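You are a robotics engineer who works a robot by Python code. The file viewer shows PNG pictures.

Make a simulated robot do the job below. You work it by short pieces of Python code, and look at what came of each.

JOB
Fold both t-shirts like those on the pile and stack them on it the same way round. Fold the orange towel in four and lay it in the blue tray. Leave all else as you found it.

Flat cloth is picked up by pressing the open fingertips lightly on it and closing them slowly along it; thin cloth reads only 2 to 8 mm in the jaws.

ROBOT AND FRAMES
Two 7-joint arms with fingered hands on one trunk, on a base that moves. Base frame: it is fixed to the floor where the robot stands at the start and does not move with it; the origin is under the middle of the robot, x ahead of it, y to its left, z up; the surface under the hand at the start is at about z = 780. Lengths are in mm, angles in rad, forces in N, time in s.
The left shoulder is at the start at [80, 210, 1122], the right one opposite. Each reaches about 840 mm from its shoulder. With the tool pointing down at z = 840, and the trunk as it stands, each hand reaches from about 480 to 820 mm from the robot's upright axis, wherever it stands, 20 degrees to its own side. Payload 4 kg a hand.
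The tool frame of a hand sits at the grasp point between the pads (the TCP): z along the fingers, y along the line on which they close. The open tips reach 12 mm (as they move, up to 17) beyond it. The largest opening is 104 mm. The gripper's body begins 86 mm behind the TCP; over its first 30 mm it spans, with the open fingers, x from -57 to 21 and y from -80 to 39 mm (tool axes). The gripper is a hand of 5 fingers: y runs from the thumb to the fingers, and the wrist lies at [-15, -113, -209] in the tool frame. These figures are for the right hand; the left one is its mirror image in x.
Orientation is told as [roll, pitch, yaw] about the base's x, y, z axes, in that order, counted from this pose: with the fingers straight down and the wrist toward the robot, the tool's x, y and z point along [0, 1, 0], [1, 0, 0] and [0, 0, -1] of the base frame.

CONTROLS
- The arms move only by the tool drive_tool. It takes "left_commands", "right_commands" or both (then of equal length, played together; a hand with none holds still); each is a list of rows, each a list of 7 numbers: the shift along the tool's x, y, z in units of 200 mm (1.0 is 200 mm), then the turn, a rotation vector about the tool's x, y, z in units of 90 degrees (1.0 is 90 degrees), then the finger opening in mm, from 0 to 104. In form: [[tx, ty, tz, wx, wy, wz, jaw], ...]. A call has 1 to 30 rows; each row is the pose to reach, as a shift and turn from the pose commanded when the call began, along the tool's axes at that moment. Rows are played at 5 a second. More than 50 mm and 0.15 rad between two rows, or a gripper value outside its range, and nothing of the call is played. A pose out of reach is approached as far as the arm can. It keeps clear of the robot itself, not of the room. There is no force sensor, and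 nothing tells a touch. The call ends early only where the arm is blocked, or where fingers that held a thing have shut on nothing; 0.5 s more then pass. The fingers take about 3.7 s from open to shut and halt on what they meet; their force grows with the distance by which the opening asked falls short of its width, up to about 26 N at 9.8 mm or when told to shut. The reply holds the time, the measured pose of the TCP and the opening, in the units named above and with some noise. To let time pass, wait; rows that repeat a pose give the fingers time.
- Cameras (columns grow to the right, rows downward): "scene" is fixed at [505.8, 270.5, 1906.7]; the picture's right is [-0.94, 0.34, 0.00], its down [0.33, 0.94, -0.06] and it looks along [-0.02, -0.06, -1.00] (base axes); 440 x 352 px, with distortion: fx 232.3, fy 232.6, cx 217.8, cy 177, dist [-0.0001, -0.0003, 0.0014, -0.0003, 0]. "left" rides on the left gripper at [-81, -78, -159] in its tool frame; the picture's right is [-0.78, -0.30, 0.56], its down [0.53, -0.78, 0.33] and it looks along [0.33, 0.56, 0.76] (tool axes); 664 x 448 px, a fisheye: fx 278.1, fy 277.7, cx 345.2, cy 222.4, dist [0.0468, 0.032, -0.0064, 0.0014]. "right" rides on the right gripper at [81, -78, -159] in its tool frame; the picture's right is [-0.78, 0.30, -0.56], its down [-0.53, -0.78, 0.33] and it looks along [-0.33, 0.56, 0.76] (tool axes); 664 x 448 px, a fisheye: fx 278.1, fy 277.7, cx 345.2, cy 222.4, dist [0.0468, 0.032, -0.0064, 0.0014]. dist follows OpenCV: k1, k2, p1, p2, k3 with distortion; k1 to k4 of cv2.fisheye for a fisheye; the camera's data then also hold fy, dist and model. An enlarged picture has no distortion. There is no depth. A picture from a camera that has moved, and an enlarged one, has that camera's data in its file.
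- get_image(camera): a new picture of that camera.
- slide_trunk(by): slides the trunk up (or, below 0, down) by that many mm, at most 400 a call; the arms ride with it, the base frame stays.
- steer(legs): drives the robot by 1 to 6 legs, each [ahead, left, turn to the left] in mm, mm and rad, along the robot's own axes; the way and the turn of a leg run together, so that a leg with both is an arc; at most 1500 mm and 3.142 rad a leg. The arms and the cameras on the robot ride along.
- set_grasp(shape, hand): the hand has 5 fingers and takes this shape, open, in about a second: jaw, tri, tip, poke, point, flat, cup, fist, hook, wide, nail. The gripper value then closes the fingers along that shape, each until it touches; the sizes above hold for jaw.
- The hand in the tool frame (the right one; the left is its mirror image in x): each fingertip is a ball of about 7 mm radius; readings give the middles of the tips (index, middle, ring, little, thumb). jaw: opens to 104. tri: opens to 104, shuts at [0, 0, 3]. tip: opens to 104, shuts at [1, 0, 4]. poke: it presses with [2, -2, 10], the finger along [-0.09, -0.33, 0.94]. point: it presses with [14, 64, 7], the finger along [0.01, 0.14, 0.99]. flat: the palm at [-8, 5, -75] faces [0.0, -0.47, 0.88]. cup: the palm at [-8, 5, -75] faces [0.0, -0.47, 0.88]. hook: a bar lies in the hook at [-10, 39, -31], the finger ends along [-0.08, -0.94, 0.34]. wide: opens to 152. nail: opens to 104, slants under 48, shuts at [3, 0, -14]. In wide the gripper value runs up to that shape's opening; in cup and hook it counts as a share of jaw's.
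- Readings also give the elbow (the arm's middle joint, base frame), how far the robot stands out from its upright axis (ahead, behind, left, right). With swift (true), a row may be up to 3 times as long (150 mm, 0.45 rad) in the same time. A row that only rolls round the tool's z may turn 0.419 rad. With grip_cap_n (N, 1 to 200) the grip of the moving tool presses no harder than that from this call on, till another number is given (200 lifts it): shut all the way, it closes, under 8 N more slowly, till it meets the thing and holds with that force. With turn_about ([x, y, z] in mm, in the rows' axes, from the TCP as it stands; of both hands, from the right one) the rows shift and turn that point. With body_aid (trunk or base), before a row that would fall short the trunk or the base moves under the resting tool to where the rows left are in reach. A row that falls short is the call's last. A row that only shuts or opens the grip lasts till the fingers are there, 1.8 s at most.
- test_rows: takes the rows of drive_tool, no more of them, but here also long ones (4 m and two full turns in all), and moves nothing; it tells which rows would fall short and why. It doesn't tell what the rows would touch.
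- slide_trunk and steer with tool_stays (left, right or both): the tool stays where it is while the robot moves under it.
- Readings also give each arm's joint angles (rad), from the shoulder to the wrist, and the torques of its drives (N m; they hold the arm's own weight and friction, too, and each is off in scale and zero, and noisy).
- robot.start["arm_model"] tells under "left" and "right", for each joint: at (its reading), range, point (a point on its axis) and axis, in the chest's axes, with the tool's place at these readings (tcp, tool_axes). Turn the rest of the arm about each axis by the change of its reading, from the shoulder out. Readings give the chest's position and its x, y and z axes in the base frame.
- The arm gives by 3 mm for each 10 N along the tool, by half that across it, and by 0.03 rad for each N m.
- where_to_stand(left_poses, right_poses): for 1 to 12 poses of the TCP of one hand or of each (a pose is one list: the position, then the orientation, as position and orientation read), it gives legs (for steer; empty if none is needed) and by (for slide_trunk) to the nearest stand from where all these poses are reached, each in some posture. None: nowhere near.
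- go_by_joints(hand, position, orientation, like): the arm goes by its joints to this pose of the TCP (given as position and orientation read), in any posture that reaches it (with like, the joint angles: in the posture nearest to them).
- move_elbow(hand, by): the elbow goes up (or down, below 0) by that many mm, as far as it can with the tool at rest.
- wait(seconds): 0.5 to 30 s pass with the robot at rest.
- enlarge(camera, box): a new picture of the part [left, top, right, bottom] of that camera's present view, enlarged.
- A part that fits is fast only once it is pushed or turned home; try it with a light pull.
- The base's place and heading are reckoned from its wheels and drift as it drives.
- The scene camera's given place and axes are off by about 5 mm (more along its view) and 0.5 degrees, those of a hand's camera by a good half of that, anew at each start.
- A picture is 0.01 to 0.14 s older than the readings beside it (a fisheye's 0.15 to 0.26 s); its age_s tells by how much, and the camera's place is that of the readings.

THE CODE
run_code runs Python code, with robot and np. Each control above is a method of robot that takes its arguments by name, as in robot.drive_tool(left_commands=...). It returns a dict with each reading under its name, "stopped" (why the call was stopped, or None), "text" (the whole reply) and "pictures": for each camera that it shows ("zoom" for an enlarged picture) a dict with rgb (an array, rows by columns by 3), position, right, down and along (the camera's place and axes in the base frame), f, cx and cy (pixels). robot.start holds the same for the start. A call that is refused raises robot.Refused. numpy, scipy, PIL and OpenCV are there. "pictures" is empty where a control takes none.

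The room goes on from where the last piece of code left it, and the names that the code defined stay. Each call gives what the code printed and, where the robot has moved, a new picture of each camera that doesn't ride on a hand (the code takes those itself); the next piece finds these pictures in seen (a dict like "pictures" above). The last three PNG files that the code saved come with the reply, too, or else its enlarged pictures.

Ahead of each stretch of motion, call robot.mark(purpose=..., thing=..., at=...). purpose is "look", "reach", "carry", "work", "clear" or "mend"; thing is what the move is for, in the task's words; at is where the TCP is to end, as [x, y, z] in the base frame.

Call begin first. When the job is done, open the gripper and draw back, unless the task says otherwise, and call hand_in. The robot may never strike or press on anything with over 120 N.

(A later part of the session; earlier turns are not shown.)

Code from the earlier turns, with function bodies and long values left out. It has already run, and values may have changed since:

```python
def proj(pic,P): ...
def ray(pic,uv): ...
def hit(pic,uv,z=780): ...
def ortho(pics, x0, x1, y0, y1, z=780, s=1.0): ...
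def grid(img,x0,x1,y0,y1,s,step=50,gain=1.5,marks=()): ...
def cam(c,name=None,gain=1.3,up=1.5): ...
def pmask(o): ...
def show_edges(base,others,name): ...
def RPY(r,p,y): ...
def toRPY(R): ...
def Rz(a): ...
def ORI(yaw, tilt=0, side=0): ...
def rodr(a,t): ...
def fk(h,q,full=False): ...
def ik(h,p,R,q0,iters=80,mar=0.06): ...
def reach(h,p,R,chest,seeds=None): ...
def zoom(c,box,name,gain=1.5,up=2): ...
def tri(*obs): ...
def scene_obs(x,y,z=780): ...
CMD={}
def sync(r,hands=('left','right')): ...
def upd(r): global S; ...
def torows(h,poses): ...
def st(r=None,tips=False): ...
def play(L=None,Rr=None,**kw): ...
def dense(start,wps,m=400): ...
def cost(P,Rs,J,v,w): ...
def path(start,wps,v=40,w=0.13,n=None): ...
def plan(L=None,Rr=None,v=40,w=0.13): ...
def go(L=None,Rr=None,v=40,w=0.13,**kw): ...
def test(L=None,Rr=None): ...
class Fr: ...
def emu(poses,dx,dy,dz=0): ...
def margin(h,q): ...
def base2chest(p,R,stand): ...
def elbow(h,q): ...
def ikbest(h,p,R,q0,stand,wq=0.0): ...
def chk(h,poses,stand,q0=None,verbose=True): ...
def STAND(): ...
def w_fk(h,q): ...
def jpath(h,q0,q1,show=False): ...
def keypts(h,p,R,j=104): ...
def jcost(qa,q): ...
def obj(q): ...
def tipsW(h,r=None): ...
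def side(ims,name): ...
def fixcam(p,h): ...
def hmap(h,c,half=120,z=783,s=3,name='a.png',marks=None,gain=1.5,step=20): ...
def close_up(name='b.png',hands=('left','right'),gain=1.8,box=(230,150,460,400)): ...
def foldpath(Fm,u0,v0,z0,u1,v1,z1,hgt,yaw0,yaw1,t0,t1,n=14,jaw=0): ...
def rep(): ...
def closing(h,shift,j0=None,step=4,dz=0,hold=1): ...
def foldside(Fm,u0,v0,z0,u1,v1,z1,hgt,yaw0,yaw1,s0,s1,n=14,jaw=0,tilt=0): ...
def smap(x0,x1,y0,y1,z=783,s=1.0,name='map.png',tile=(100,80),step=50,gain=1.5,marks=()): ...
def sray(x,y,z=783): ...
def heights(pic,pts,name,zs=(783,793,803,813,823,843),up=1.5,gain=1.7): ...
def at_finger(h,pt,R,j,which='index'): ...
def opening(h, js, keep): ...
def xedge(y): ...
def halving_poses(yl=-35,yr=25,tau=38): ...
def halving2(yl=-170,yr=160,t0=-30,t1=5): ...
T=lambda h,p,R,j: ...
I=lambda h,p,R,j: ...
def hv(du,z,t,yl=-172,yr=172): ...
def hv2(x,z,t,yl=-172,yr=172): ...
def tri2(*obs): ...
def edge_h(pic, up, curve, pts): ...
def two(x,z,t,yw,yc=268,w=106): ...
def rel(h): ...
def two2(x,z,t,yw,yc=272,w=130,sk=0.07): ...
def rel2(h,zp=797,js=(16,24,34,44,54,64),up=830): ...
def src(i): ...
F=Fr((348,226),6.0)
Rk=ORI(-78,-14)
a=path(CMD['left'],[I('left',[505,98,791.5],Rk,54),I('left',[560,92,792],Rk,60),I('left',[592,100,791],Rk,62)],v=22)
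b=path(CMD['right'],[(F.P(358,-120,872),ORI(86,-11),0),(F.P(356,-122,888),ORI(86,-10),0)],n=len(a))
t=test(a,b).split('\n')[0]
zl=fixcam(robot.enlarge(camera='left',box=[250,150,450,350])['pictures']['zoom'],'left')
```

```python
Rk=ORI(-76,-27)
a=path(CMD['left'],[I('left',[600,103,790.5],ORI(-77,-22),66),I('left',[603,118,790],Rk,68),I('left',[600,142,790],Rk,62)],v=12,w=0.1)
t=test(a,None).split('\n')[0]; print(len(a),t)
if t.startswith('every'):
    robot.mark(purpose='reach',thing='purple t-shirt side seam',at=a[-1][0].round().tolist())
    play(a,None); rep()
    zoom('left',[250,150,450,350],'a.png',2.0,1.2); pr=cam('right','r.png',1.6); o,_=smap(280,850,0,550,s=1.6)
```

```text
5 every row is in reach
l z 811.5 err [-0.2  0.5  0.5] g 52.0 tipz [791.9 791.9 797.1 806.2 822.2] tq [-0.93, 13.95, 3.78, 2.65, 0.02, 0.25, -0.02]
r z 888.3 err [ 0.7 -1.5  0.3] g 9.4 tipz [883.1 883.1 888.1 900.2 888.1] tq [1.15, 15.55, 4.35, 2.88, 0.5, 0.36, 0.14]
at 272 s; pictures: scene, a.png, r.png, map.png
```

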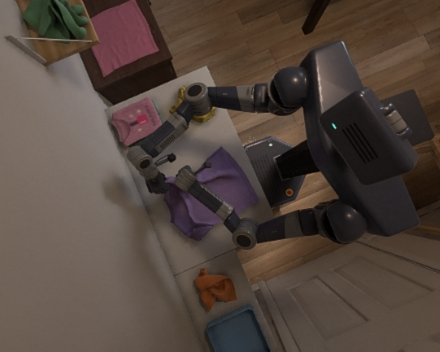

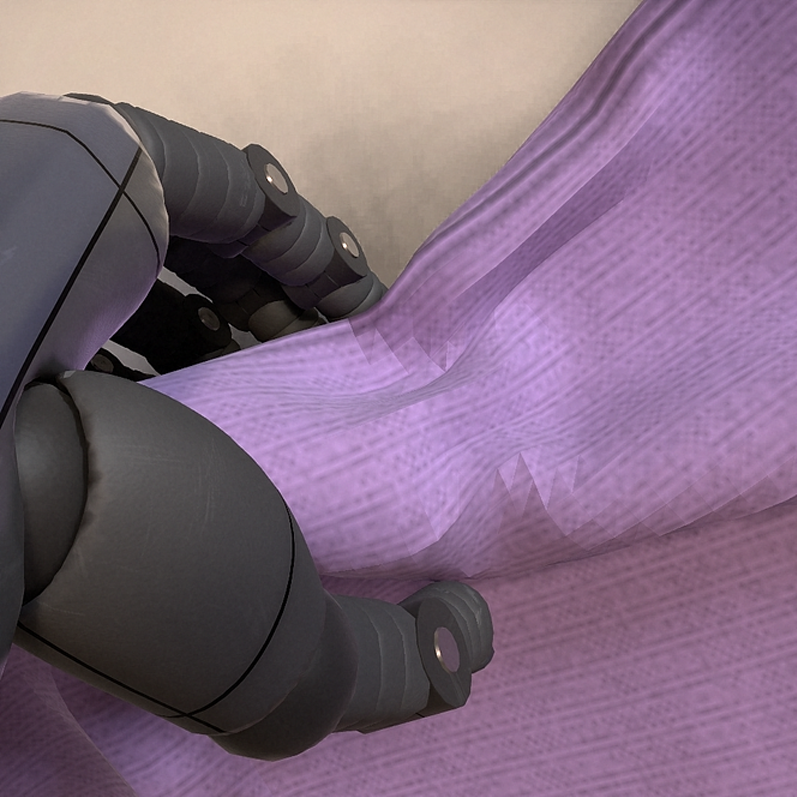

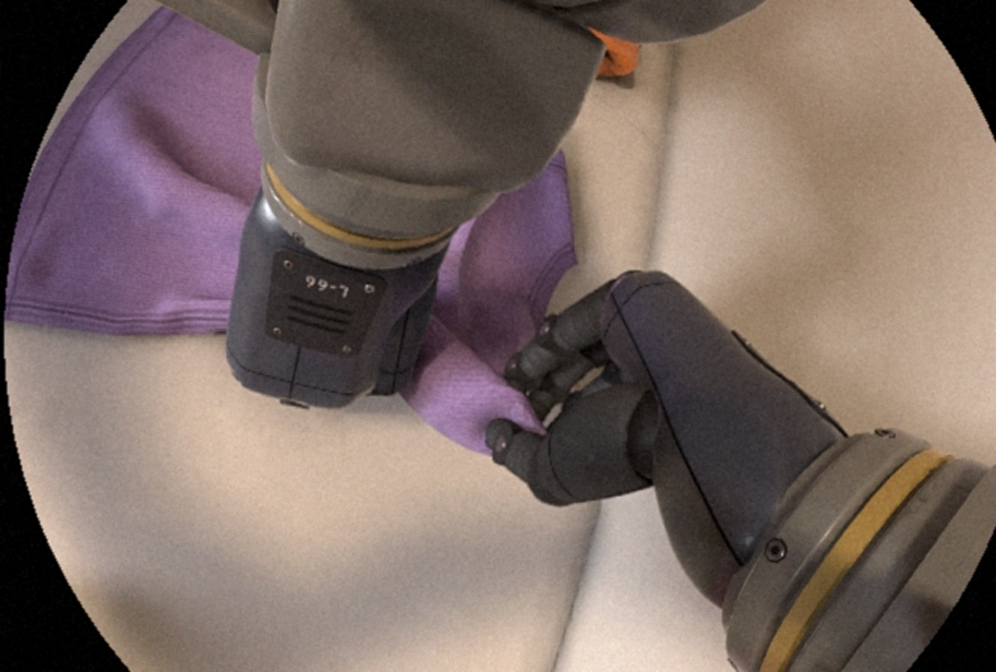

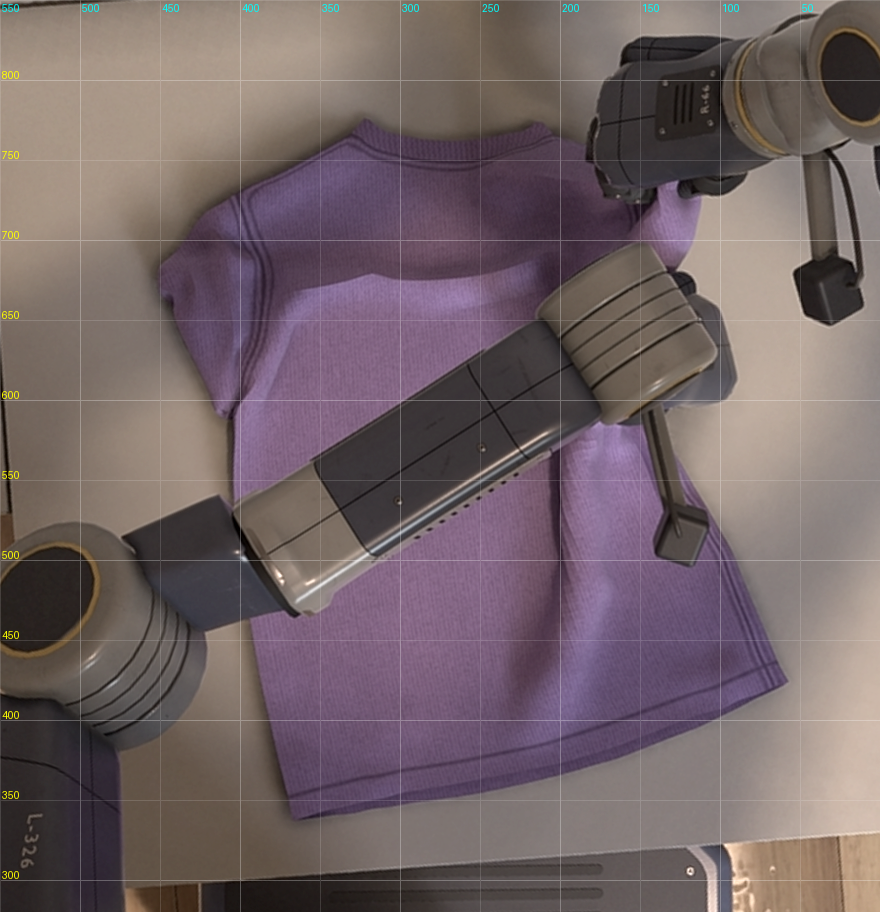

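```python
Rk=ORI(-70,-27)
a=path(CMD['left'],[I('left',[590,146,800],ORI(-74,-27),54),I('left',[545,138,803],Rk,50),I('left',[510,122,800],Rk,46)],v=14,w=0.1)
b=path(CMD['right'],[(F.P(358,-118,868),ORI(86,-12),0)],n=len(a))
t=test(a,b).split('\n')[0]; print(len(a),t)
if t.startswith('every'):
    robot.mark(purpose='reach',thing='purple t-shirt hem corner',at=a[-1][0].round().tolist())
    play(a,b); rep()
    zoom('left',[250,130,470,350],'a.png',2.0,1.2); zoom('right',[10,150,230,320],'b.png',2.2,1.2); o,_=smap(280,850,0,550,s=1.6)
```

```text
8 every row is in reach
l z 817.5 err [-0.2  0.4  0.1] g 45.0 tipz [801.  801.  804.2 813.4 829. ] tq [-0.44, 11.95, 3.86, 2.85, -0.12, 0.32, 0.01]
r z 868.5 err [-0.2 -0.6  0.5] g 9.4 tipz [862.9 863.  868.2 880.2 868.6] tq [0.84, 15.03, 4.33, 3.09, 0.43, 0.4, 0.18]
at 275 s; pictures: scene, a.png, b.png, map.png
```

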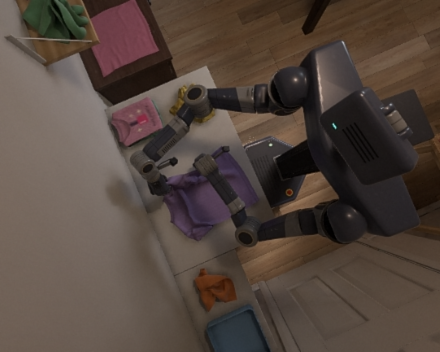

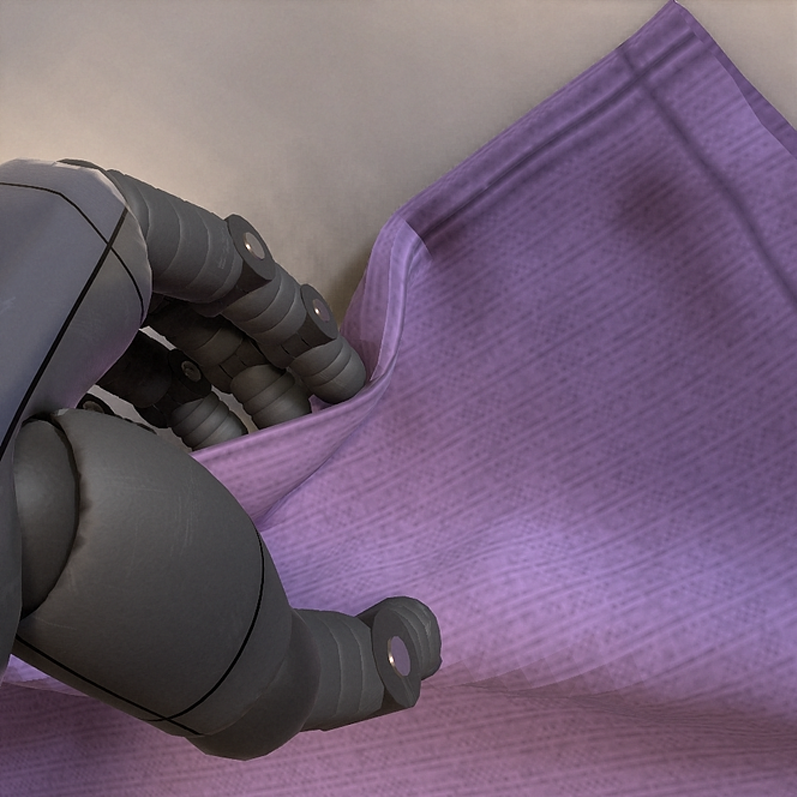

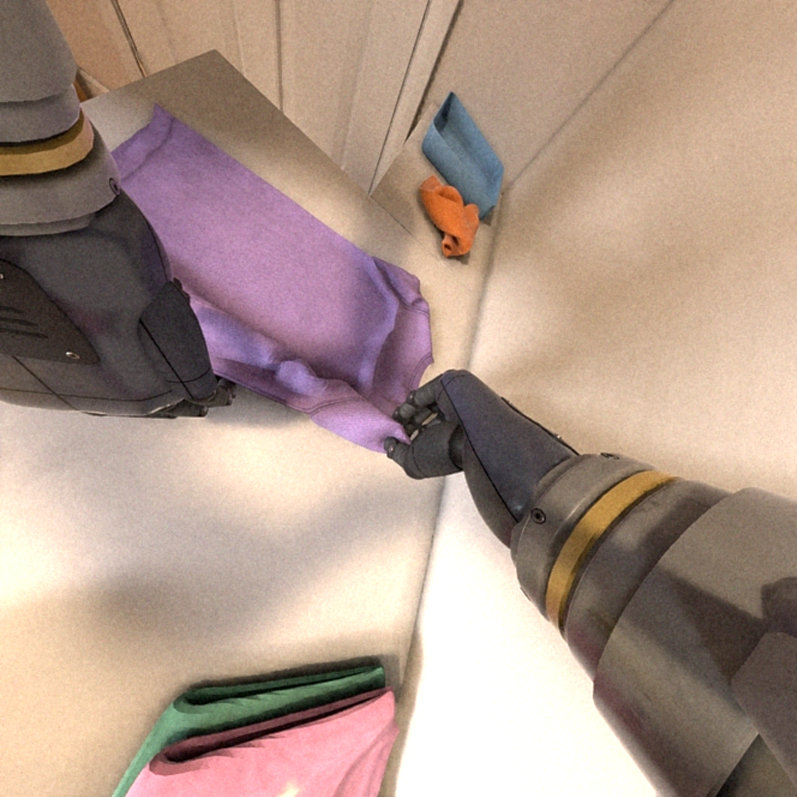

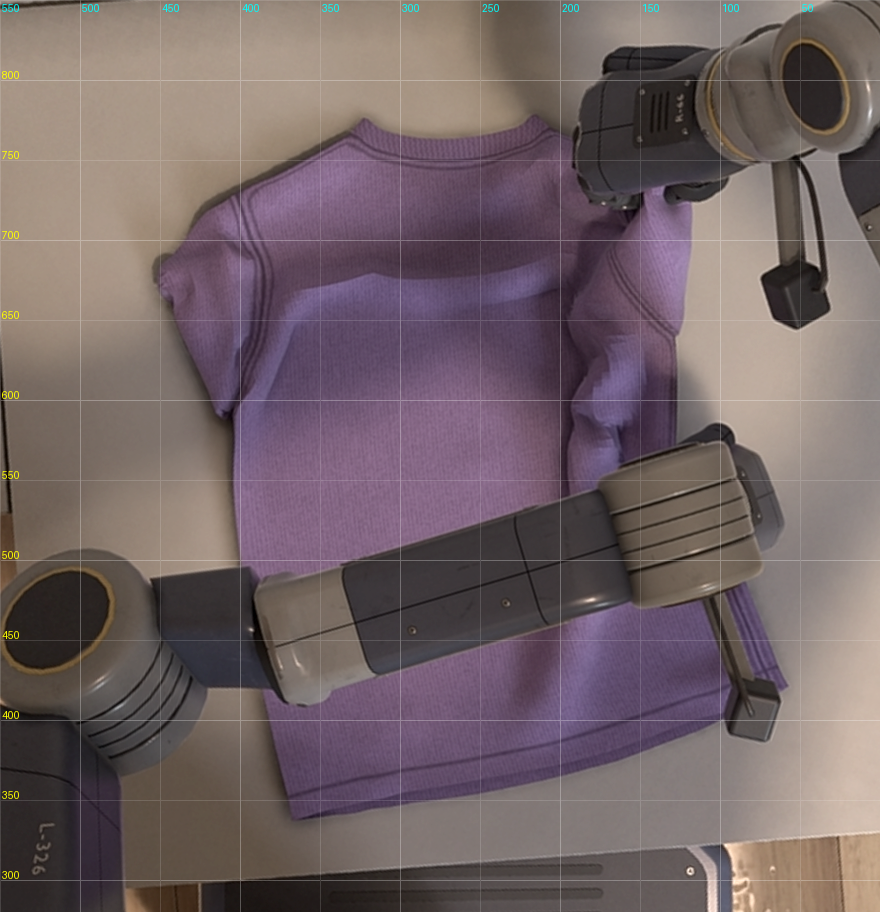

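```python
Rk=ORI(-68,-24)
a=path(CMD['left'],[I('left',[480,108,795],ORI(-69,-26),44),I('left',[440,90,792],Rk,42)],v=13,w=0.1)
t=test(a,None).split('\n')[0]; print(len(a),t)
if t.startswith('every'):
    play(a,None); rep()
    zoom('left',[250,130,470,350],'a.png',2.0,1.2); o,_=smap(280,850,0,550,s=1.6)
```

```text
7 every row is in reach
l z 806.9 err [ 0.8  0.7 -0.3] g 41.9 tipz [791.8 791.6 795.3 805.3 816.2] tq [-0.12, 10.52, 4.02, 2.94, -0.16, 0.43, -0.04]
r z 868.7 err [ 0.1 -0.9  0.7] g 9.4 tipz [863.1 863.2 868.4 880.4 868.8] tq [1.02, 15.55, 4.3, 2.95, 0.48, 0.37, 0.15]
at 277 s; pictures: scene, a.png, map.png
```

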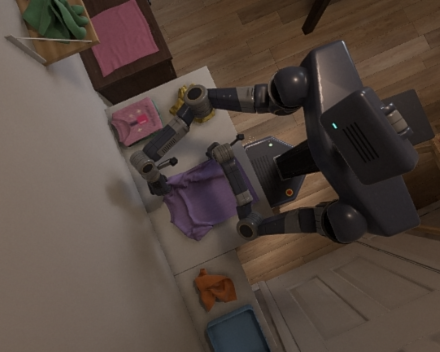

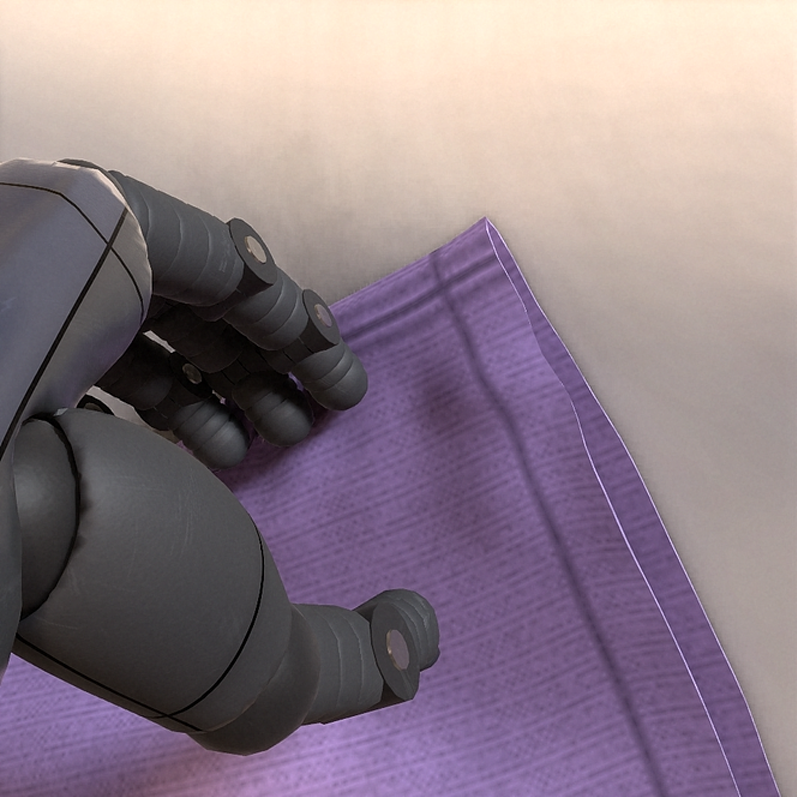

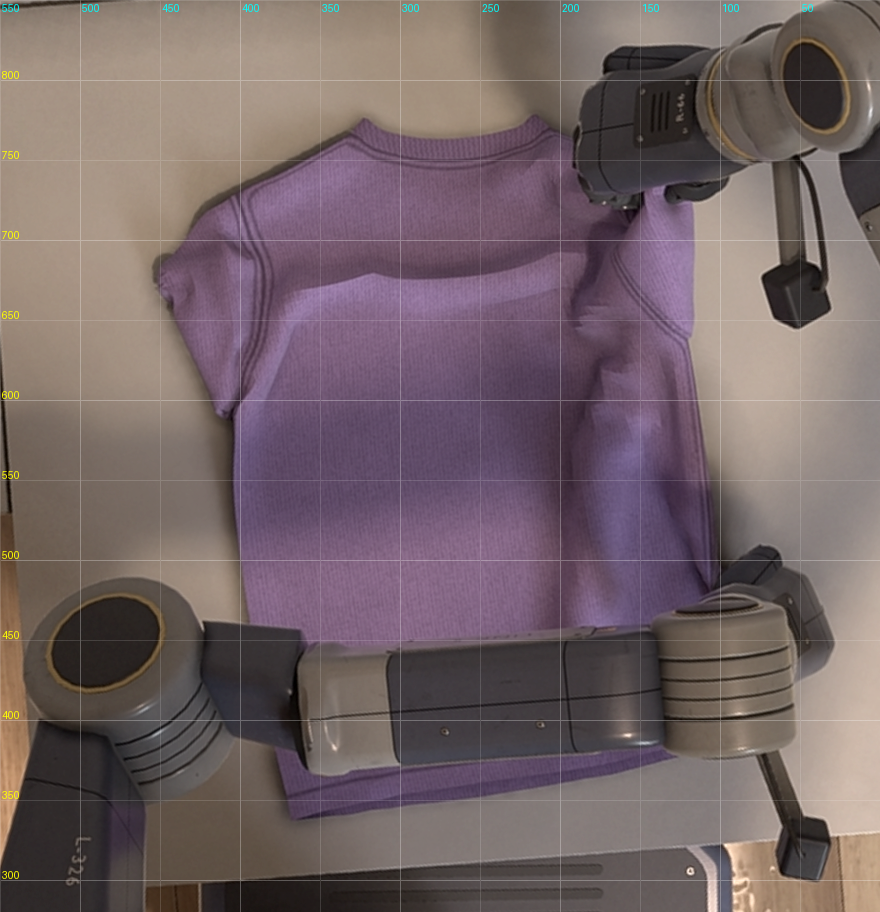

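```python
hmap('left',(440,110),half=90,z=785,name='a.png')
for yw,sd in ((-165,35),(-150,35),(-165,20)):
    Pp=np.array([430,88,791.])
    a=path(CMD['left'],[(np.array([440,110,840.]),ORI(-100,-12),46),(Pp+[0,0,30],ORI(yw,0),46),(Pp,ORI(yw,0),46),(F.P(45,-120,830),ORI(yw-3,0,sd*0.3),0),(F.P(40,-70,835),ORI(yw-6,0,sd*0.7),0),(F.P(38,-30,808),ORI(yw-8,0,sd),0)])
    print(yw,sd,len(a),test(a,None).split('\n')[0][:250])
```

```text
-165 35 24 every row is in reach
-150 35 22 every row is in reach
-165 20 23 every row is in reach
at 277 s; pictures: scene, a.png
```

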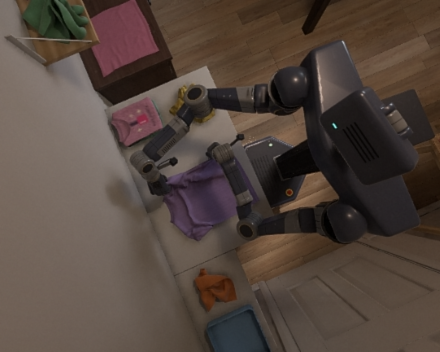

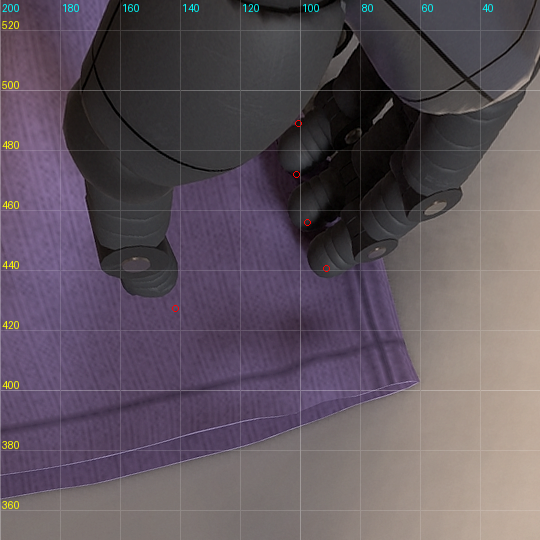

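```python
Pp=np.array([438,88.5,791.]); yw=-163
a=path(CMD['left'],[(np.array([436,114,825.]),ORI(-76,-20),44),(np.array([437,102,835.]),ORI(-125,-8),44),(Pp+[0,0,20],ORI(yw,0),44)],w=0.14)+[(Pp+[0,0,7],ORI(yw,0),44),(Pp,ORI(yw,0),44)]
t=test(a,None).split('\n')[0]; print(len(a),t)
if t.startswith('every'):
    robot.mark(purpose='reach',thing='purple t-shirt hem corner',at=Pp.tolist())
    play(a,None,grip_cap_n=8); rep(); i1=hmap('left',(440,100),half=80,z=785,name=None)
    play(closing('left',[0,0,0]),None,grip_cap_n=8); rep()
    robot.mark(purpose='work',thing='purple t-shirt',at=F.P(42,-45,808).round().tolist())
    a,b=plan([(F.P(66,-138,812),ORI(-165,0,4),0),(F.P(58,-122,826),ORI(-167,0,10),0)],[(F.P(359,-112,856),ORI(90,-14),0)],v=12)
    play(a,b); rep()
    i1.save('b.png'); zoom('left',[220,130,470,380],'a.png',2.0,1.2); o,_=smap(280,850,0,550,s=1.6)
```

```text
15 every row is in reach
l z 793.4 err [0.3 0.3 2.4] g 42.9 tipz [789.4 789.4 793.6 805.6 790.5] tq [-0.43, 10.87, 2.35, 1.35, -0.05, 0.16, -0.1]
r z 869.1 err [-0.4 -0.7  1.1] g 9.4 tipz [863.5 863.6 868.8 880.8 869.2] tq [0.89, 15.05, 4.32, 2.6, 0.48, 0.4, 0.1]
l z 792.0 err [0.5 0.1 1. ] g 16.4 tipz [789.4 789.1 792.1 803.7 792.2] tq [-0.02, 11.75, 2.63, 2.03, 0.1, 0.05, -0.06]
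r z 868.7 err [-0.1 -1.   0.7] g 9.4 tipz [863.1 863.2 868.4 880.4 868.8] tq [1.09, 15.63, 4.34, 2.91, 0.46, 0.39, 0.14]
l z 825.5 err [ 0.4  0.6 -0.5] g 8.6 tipz [821.9 825.  830.  843.9 825. ] tq [0.0, 10.41, 3.86, 3.36, 0.74, 0.2, -0.01]
r z 856.3 err [-0.2 -1.   0.3] g 9.4 tipz [851.1 850.5 855.8 867.6 856.6] tq [1.36, 16.32, 4.23, 3.03, 0.44, 0.41, 0.16]
at 285 s; pictures: scene, b.png, a.png, map.png
```

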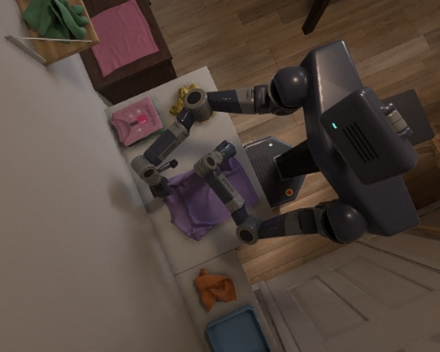

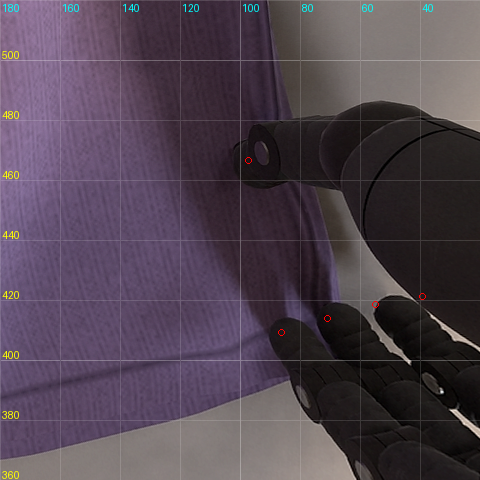

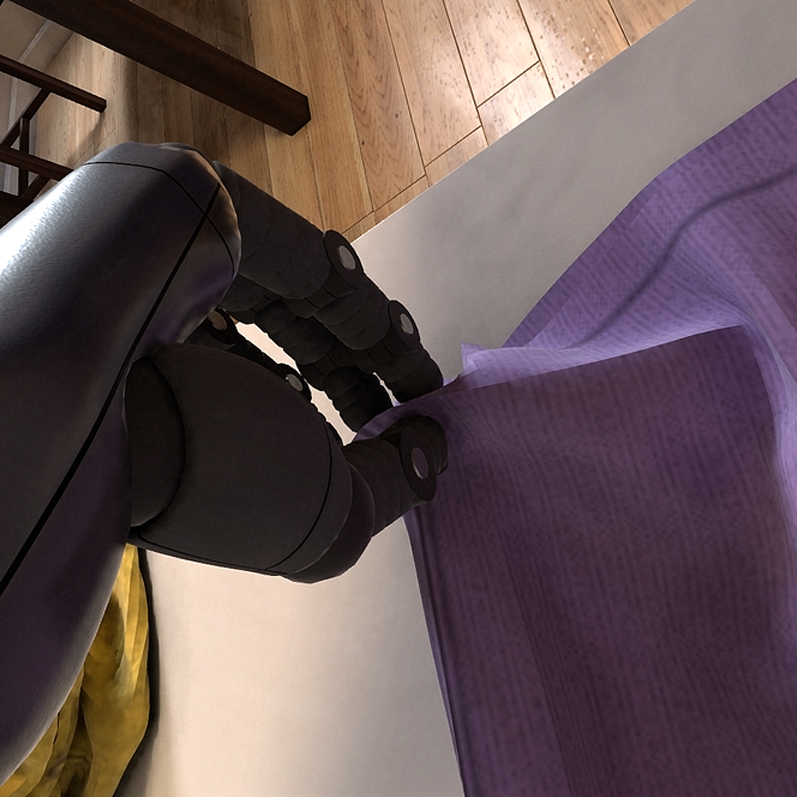

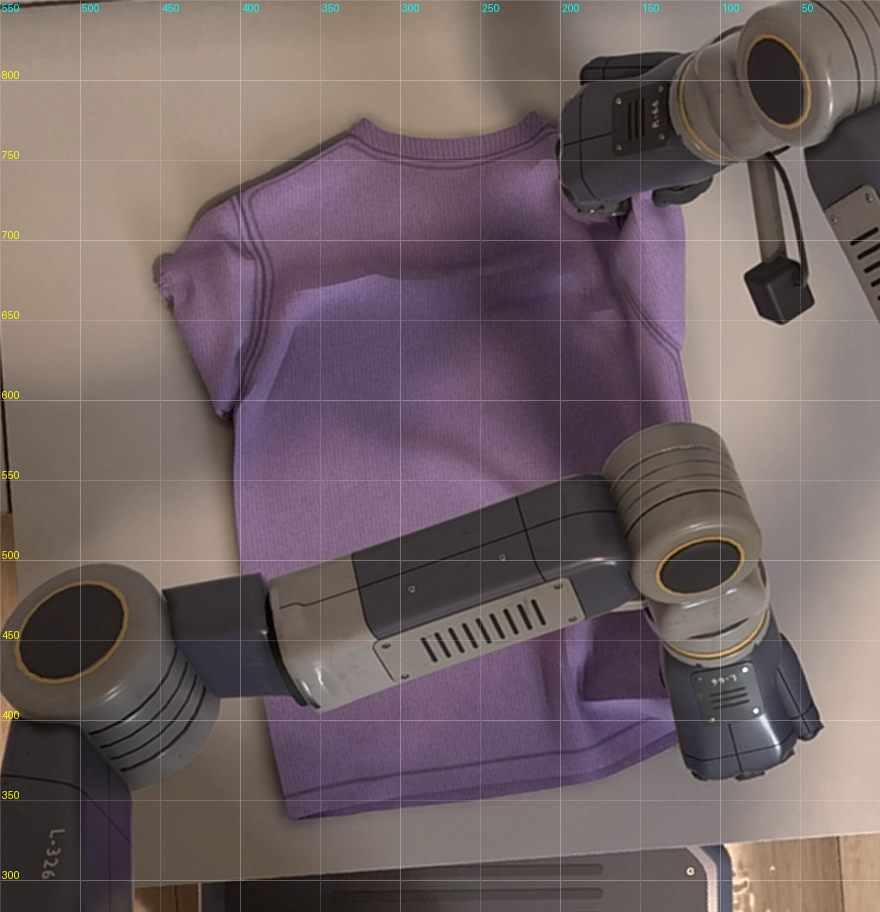

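```python
WL=[(F.P(50,-104,842),ORI(-169,0,20),0),(F.P(45,-82,845),ORI(-171,0,30),0),(F.P(41,-58,835),ORI(-173,0,39),0),(F.P(39,-42,814),ORI(-174,0,45),0)]
WR=[(F.P(360,-98,853),ORI(95,-18),0),(F.P(360,-78,848),ORI(101,-23),0),(F.P(360,-56,836),ORI(107,-27),0),(F.P(360,-40,818),ORI(112,-30),0)]
a,b=plan(WL,WR,v=11,w=0.08); t=test(a,b).split('\n')[0]; print(len(a),t)
if t.startswith('every'):
    play(a,b); rep()
    cam('left','l.png',1.6); cam('right','r.png',1.6); o,_=smap(280,850,0,550,s=1.6)
```

```text
10 every row is in reach
l z 814.1 err [0.4 1.7 0.1] g 6.5 tipz [807.4 820.1 832.8 852.4 811.9] tq [-1.3, 3.95, 2.06, 4.33, 1.26, -0.05, 0.12]
r z 818.8 err [-0.1  0.7  0.8] g 7.3 tipz [809.9 810.7 816.8 826.5 820.4] tq [1.83, 17.18, 3.45, 2.4, -0.02, 0.45, 0.07]
at 288 s; pictures: scene, l.png, r.png, map.png
```

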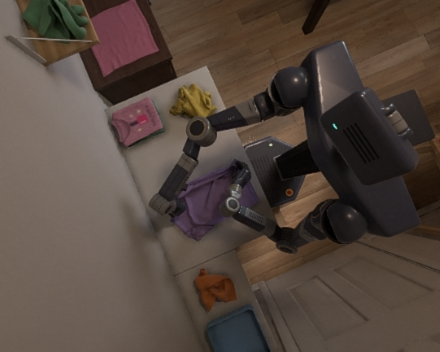

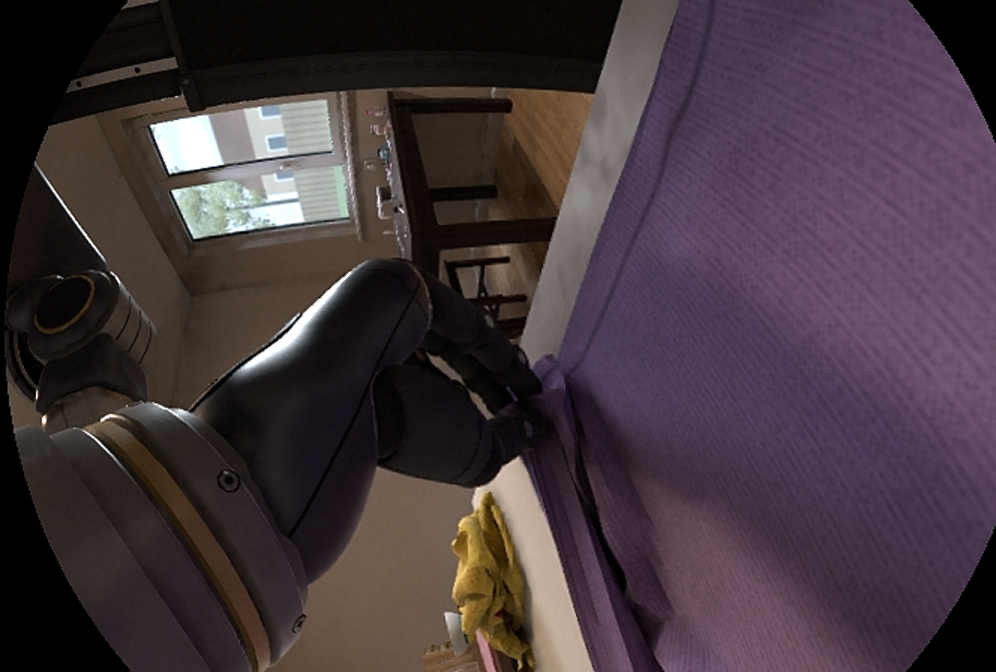

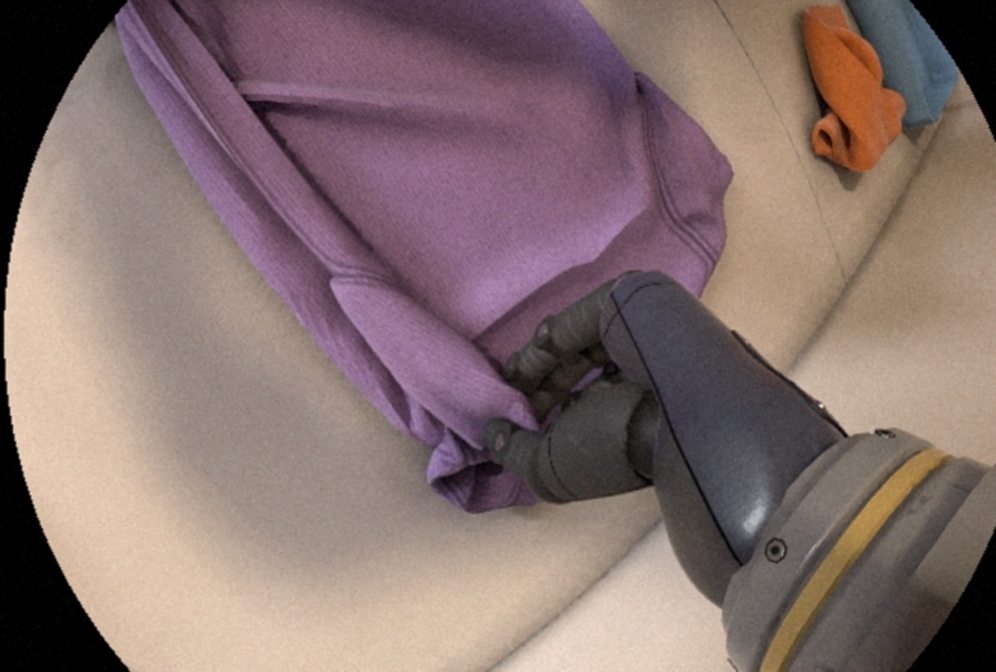

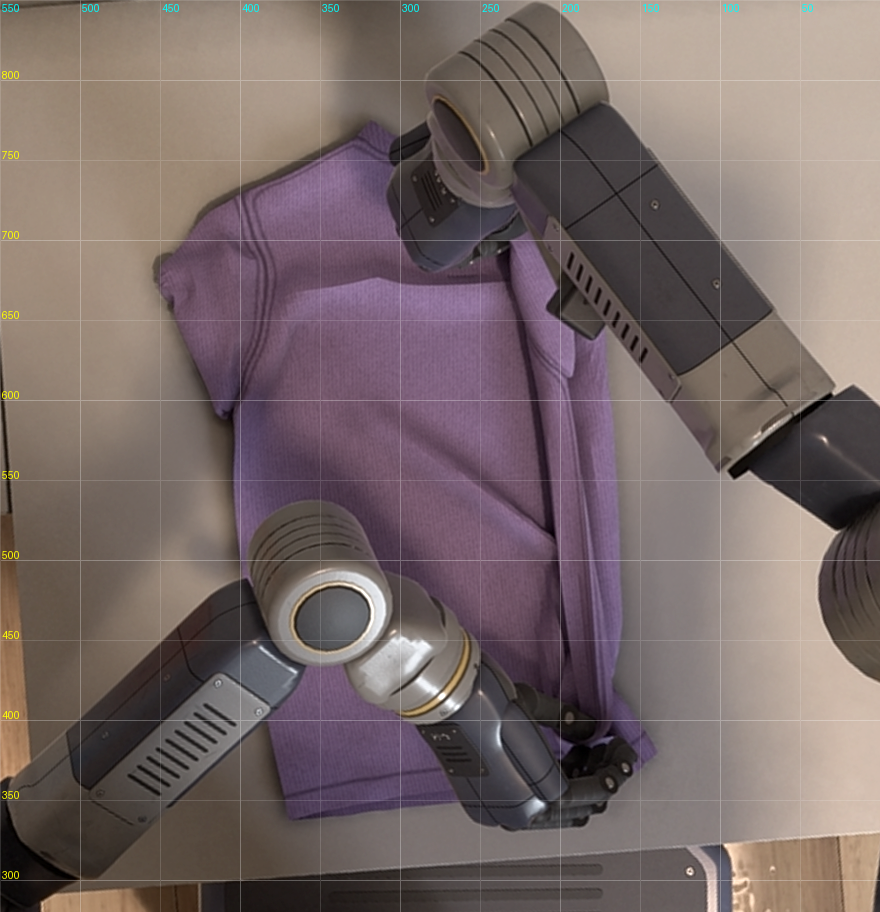

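```python
V3=np.r_[F.v,0]; U3=np.r_[F.u,0]
pl,Rl,_=CMD['left']
a=[(pl+V3*1+[0,0,-4],Rl,14),(pl+V3*3+[0,0,-6],Rl,24),(pl+V3*8+[0,0,-7],Rl,34),(pl+V3*16+[0,0,-7],Rl,42),(pl+V3*28+[0,0,-5],Rl,46)]
a+=path(a[-1],[(pl+V3*48+[0,0,15],ORI(-172,0,38),48),(F.P(70,40,885),ORI(-140,-5,15),50)],v=25)
th=tipsW('right')[4]; print(th, F.uv(th))
b=[T('right',th+V3*dv+[0,0,dz],ORI(112,t),j) for dv,dz,t,j in [(0,0,-30,15),(3,-2,-27,24),(9,-5,-22,32),(20,-8,-17,36),(34,-11,-12,38),(50,-13,-8,38),(66,-13,-5,38),(80,-6,-3,38),(88,20,-3,40)]]
b+=path(b[-1],[(F.P(340,20,890),ORI(95,-5),46)],v=30)
print([keypts('right',*q)[:5,2].round().tolist() for q in b[:9]])
n=max(len(a),len(b)); a+=[a[-1]]*(n-len(a)); b+=[b[-1]]*(n-len(b))
t=test(a,b).split('\n')[0]; print(len(a),t)
if t.startswith('every'):
    robot.mark(purpose='clear',thing='purple t-shirt',at=F.P(340,20,890).round().tolist())
    play(a,b); rep()
    cam('left','l.png',1.6); cam('right','r.png',1.6); o,_=smap(280,850,0,550,s=1.6)
```

```text
[711.39583654 217.05327887 820.39910977] [360.5 -46.9]
[[805.0, 805.0, 808.0, 825.0, 821.0], [800.0, 800.0, 803.0, 820.0, 819.0], [797.0, 797.0, 801.0, 818.0, 816.0], [796.0, 796.0, 800.0, 818.0, 813.0], [797.0, 797.0, 801.0, 820.0, 810.0], [799.0, 799.0, 803.0, 822.0, 808.0], [802.0, 802.0, 806.0, 825.0, 808.0], [810.0, 810.0, 814.0, 833.0, 815.0], [836.0, 836.0, 840.0, 859.0, 841.0]]
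12 every row is in reach
l z 884.6 err [ 0.1  0.8 -0.4] g 48.4 tipz [876.6 880.8 888.9 904.2 884.6] tq [-0.81, 5.11, 2.44, 2.73, 0.44, 0.59, 0.08]
r z 890.9 err [-0.  -0.4  0.9] g 45.5 tipz [883.4 884.4 887.3 898.7 890.3] tq [0.9, 15.67, 4.43, 2.92, 0.58, 0.44, 0.14]
at 291 s; pictures: scene, l.png, r.png, map.png
```

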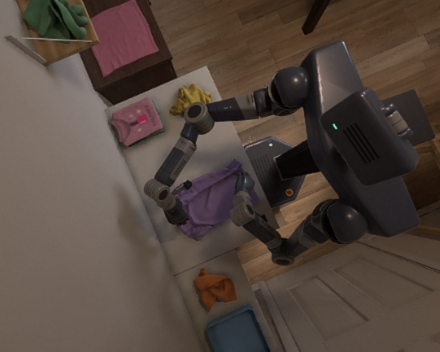

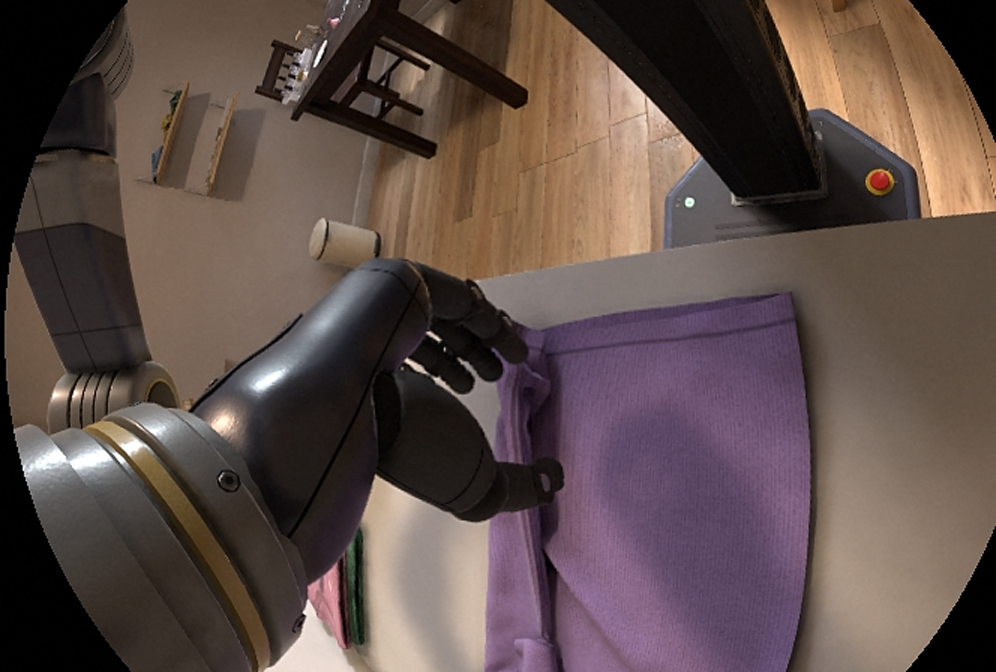

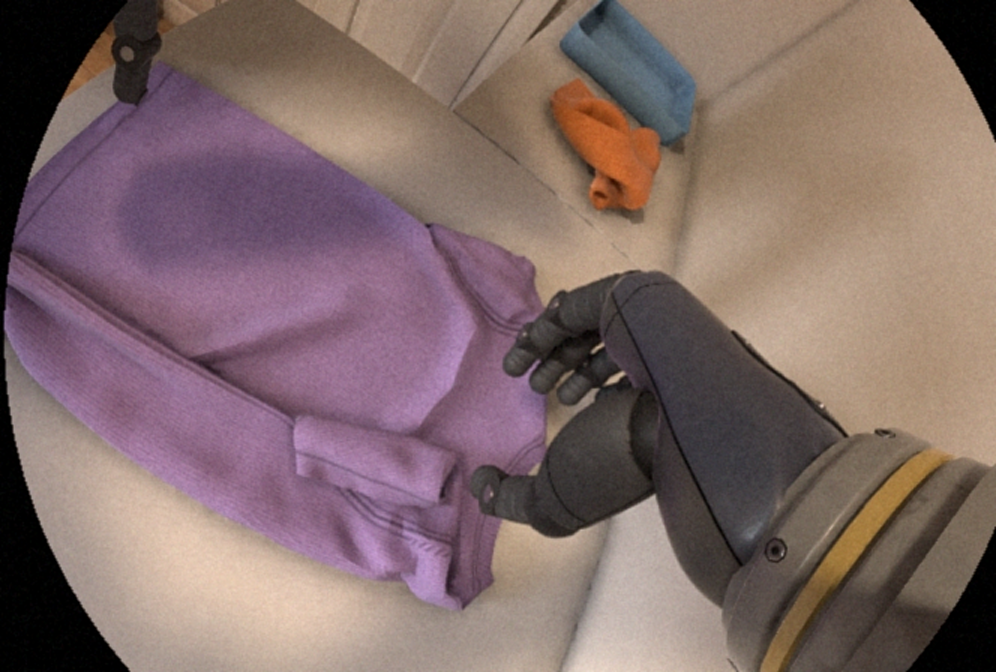

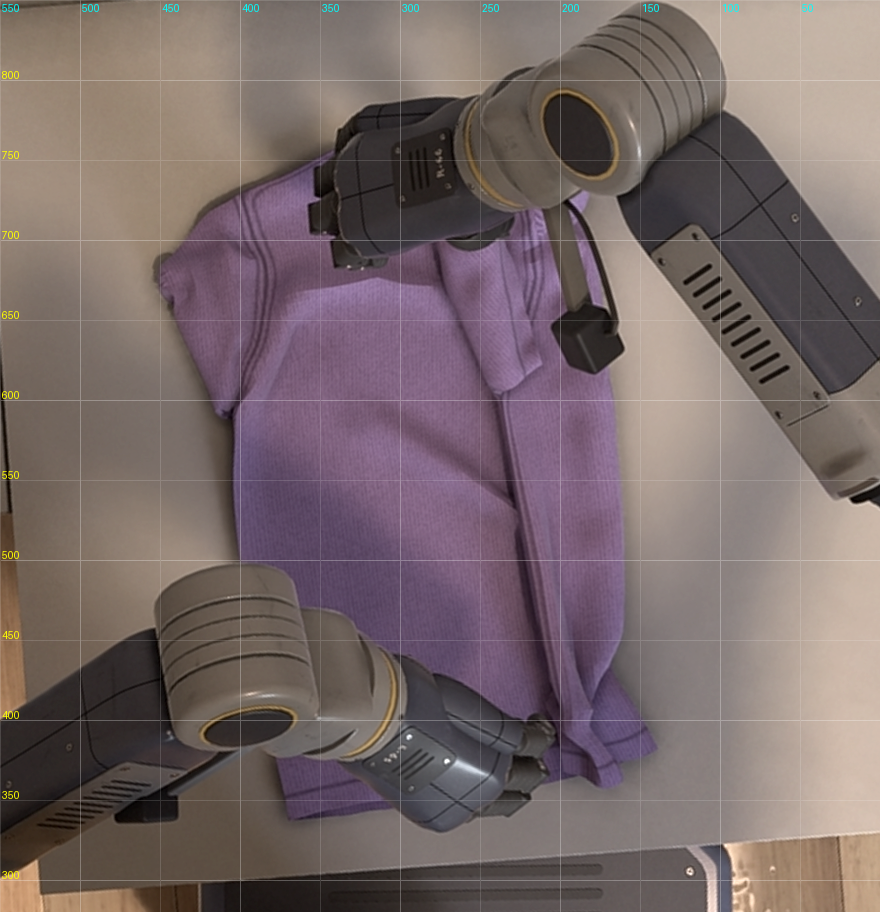

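```python
smap(320,540,110,290,s=4.5,name='map.png',tile=(50,44),step=20,gain=1.8)
zl=zoom('left',[290,190,410,380],'a.png',2.2,1.3)
```

```text
at 291 s; pictures: map.png, a.png
```

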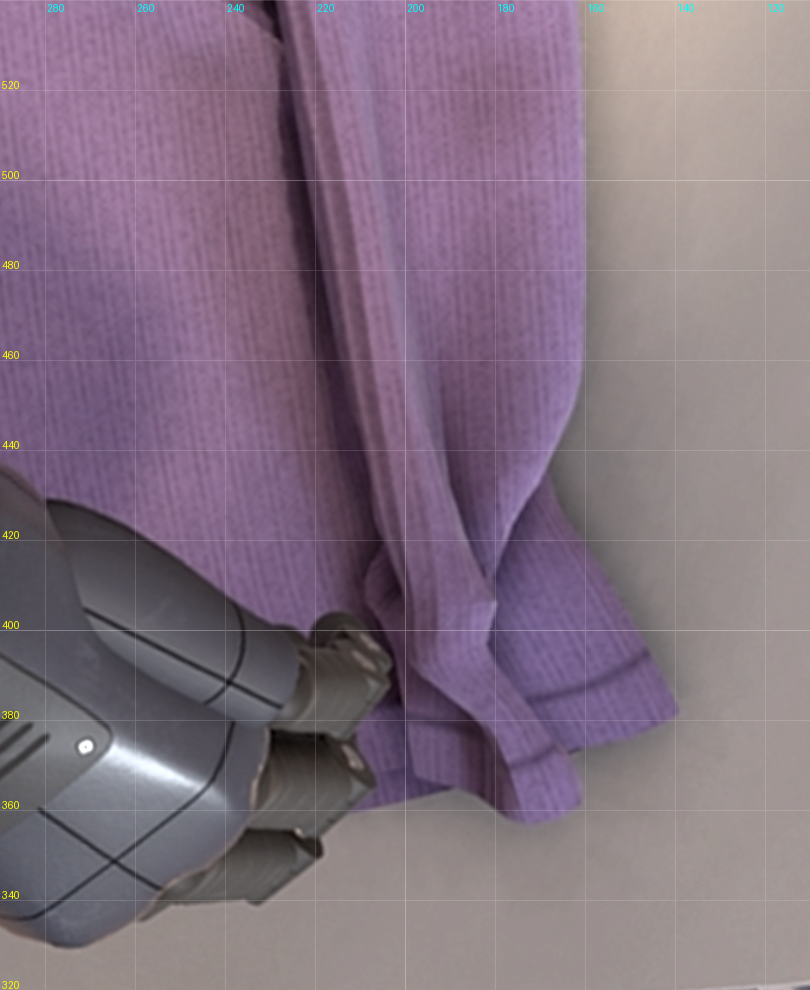

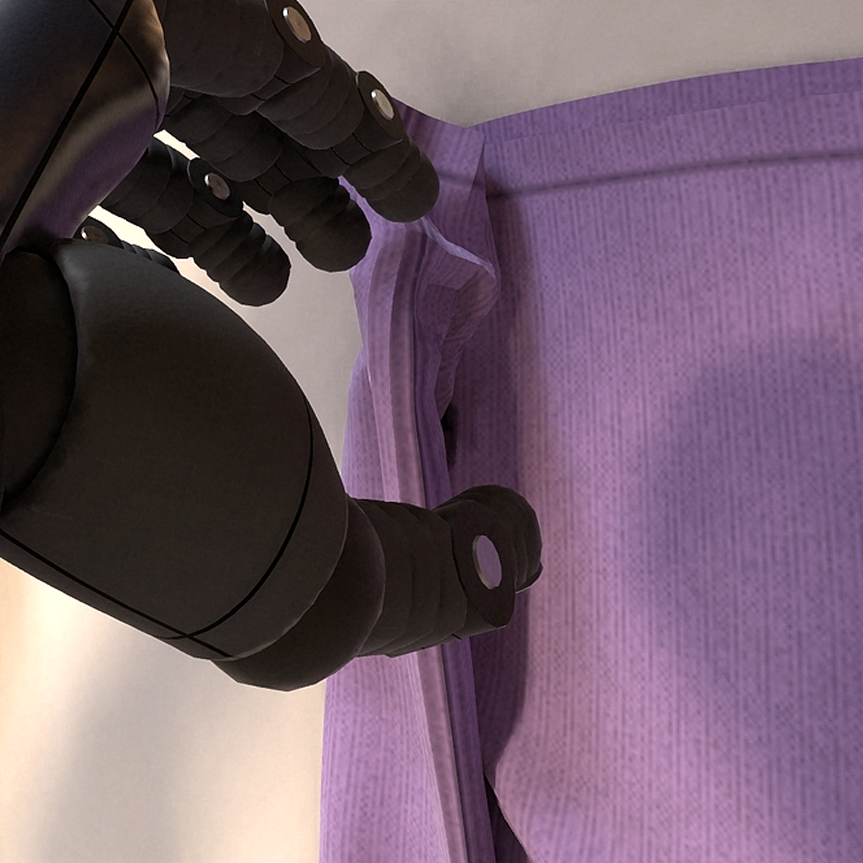

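```python
Rs=ORI(-84,-22)
a=path(CMD['left'],[I('left',[385,165,865],ORI(-100,-18,5),56),I('left',[370,138,830],Rs,60),I('left',[369,140,803],Rs,60)],v=30,w=0.14)
a+=path(a[-1],[I('left',[368,165,802],Rs,60),I('left',[364,190,803],Rs,60),I('left',[358,210,800],ORI(-84,-18),60),I('left',[354,222,797],ORI(-84,-16),60)],v=12)
a+=path(a[-1],[I('left',[354,228,812],ORI(-84,-14),60),(np.array([420,330,890.]),ORI(-80,-4),52)],v=35)
b=path(CMD['right'],[(np.array([640,170,900.]),ORI(92,-5),50)],n=8)
n=max(len(a),len(b)); a+=[a[-1]]*(n-len(a)); b+=[b[-1]]*(n-len(b))
t=test(a,b).split('\n')[0]; print(len(a),t)
if t.startswith('every'):
    robot.mark(purpose='work',thing='purple t-shirt',at=[354,250,810])
    play(a,b); rep()
    cam('left','l.png',1.6); o,_=smap(280,850,0,550,s=1.6)
```

```text
21 every row is in reach
l z 889.4 err [-0.3  1.6 -0.6] g 51.5 tipz [882.9 883.6 887.  899.  887.8] tq [-0.5, 3.91, 2.16, 2.81, 0.15, 0.76, 0.03]
r z 900.4 err [ 0.6 -0.4  0.4] g 49.1 tipz [893.8 893.1 897.2 908.9 900.2] tq [1.33, 13.18, 4.91, 3.22, 0.56, 0.45, 0.19]
at 296 s; pictures: scene, l.png, map.png
```

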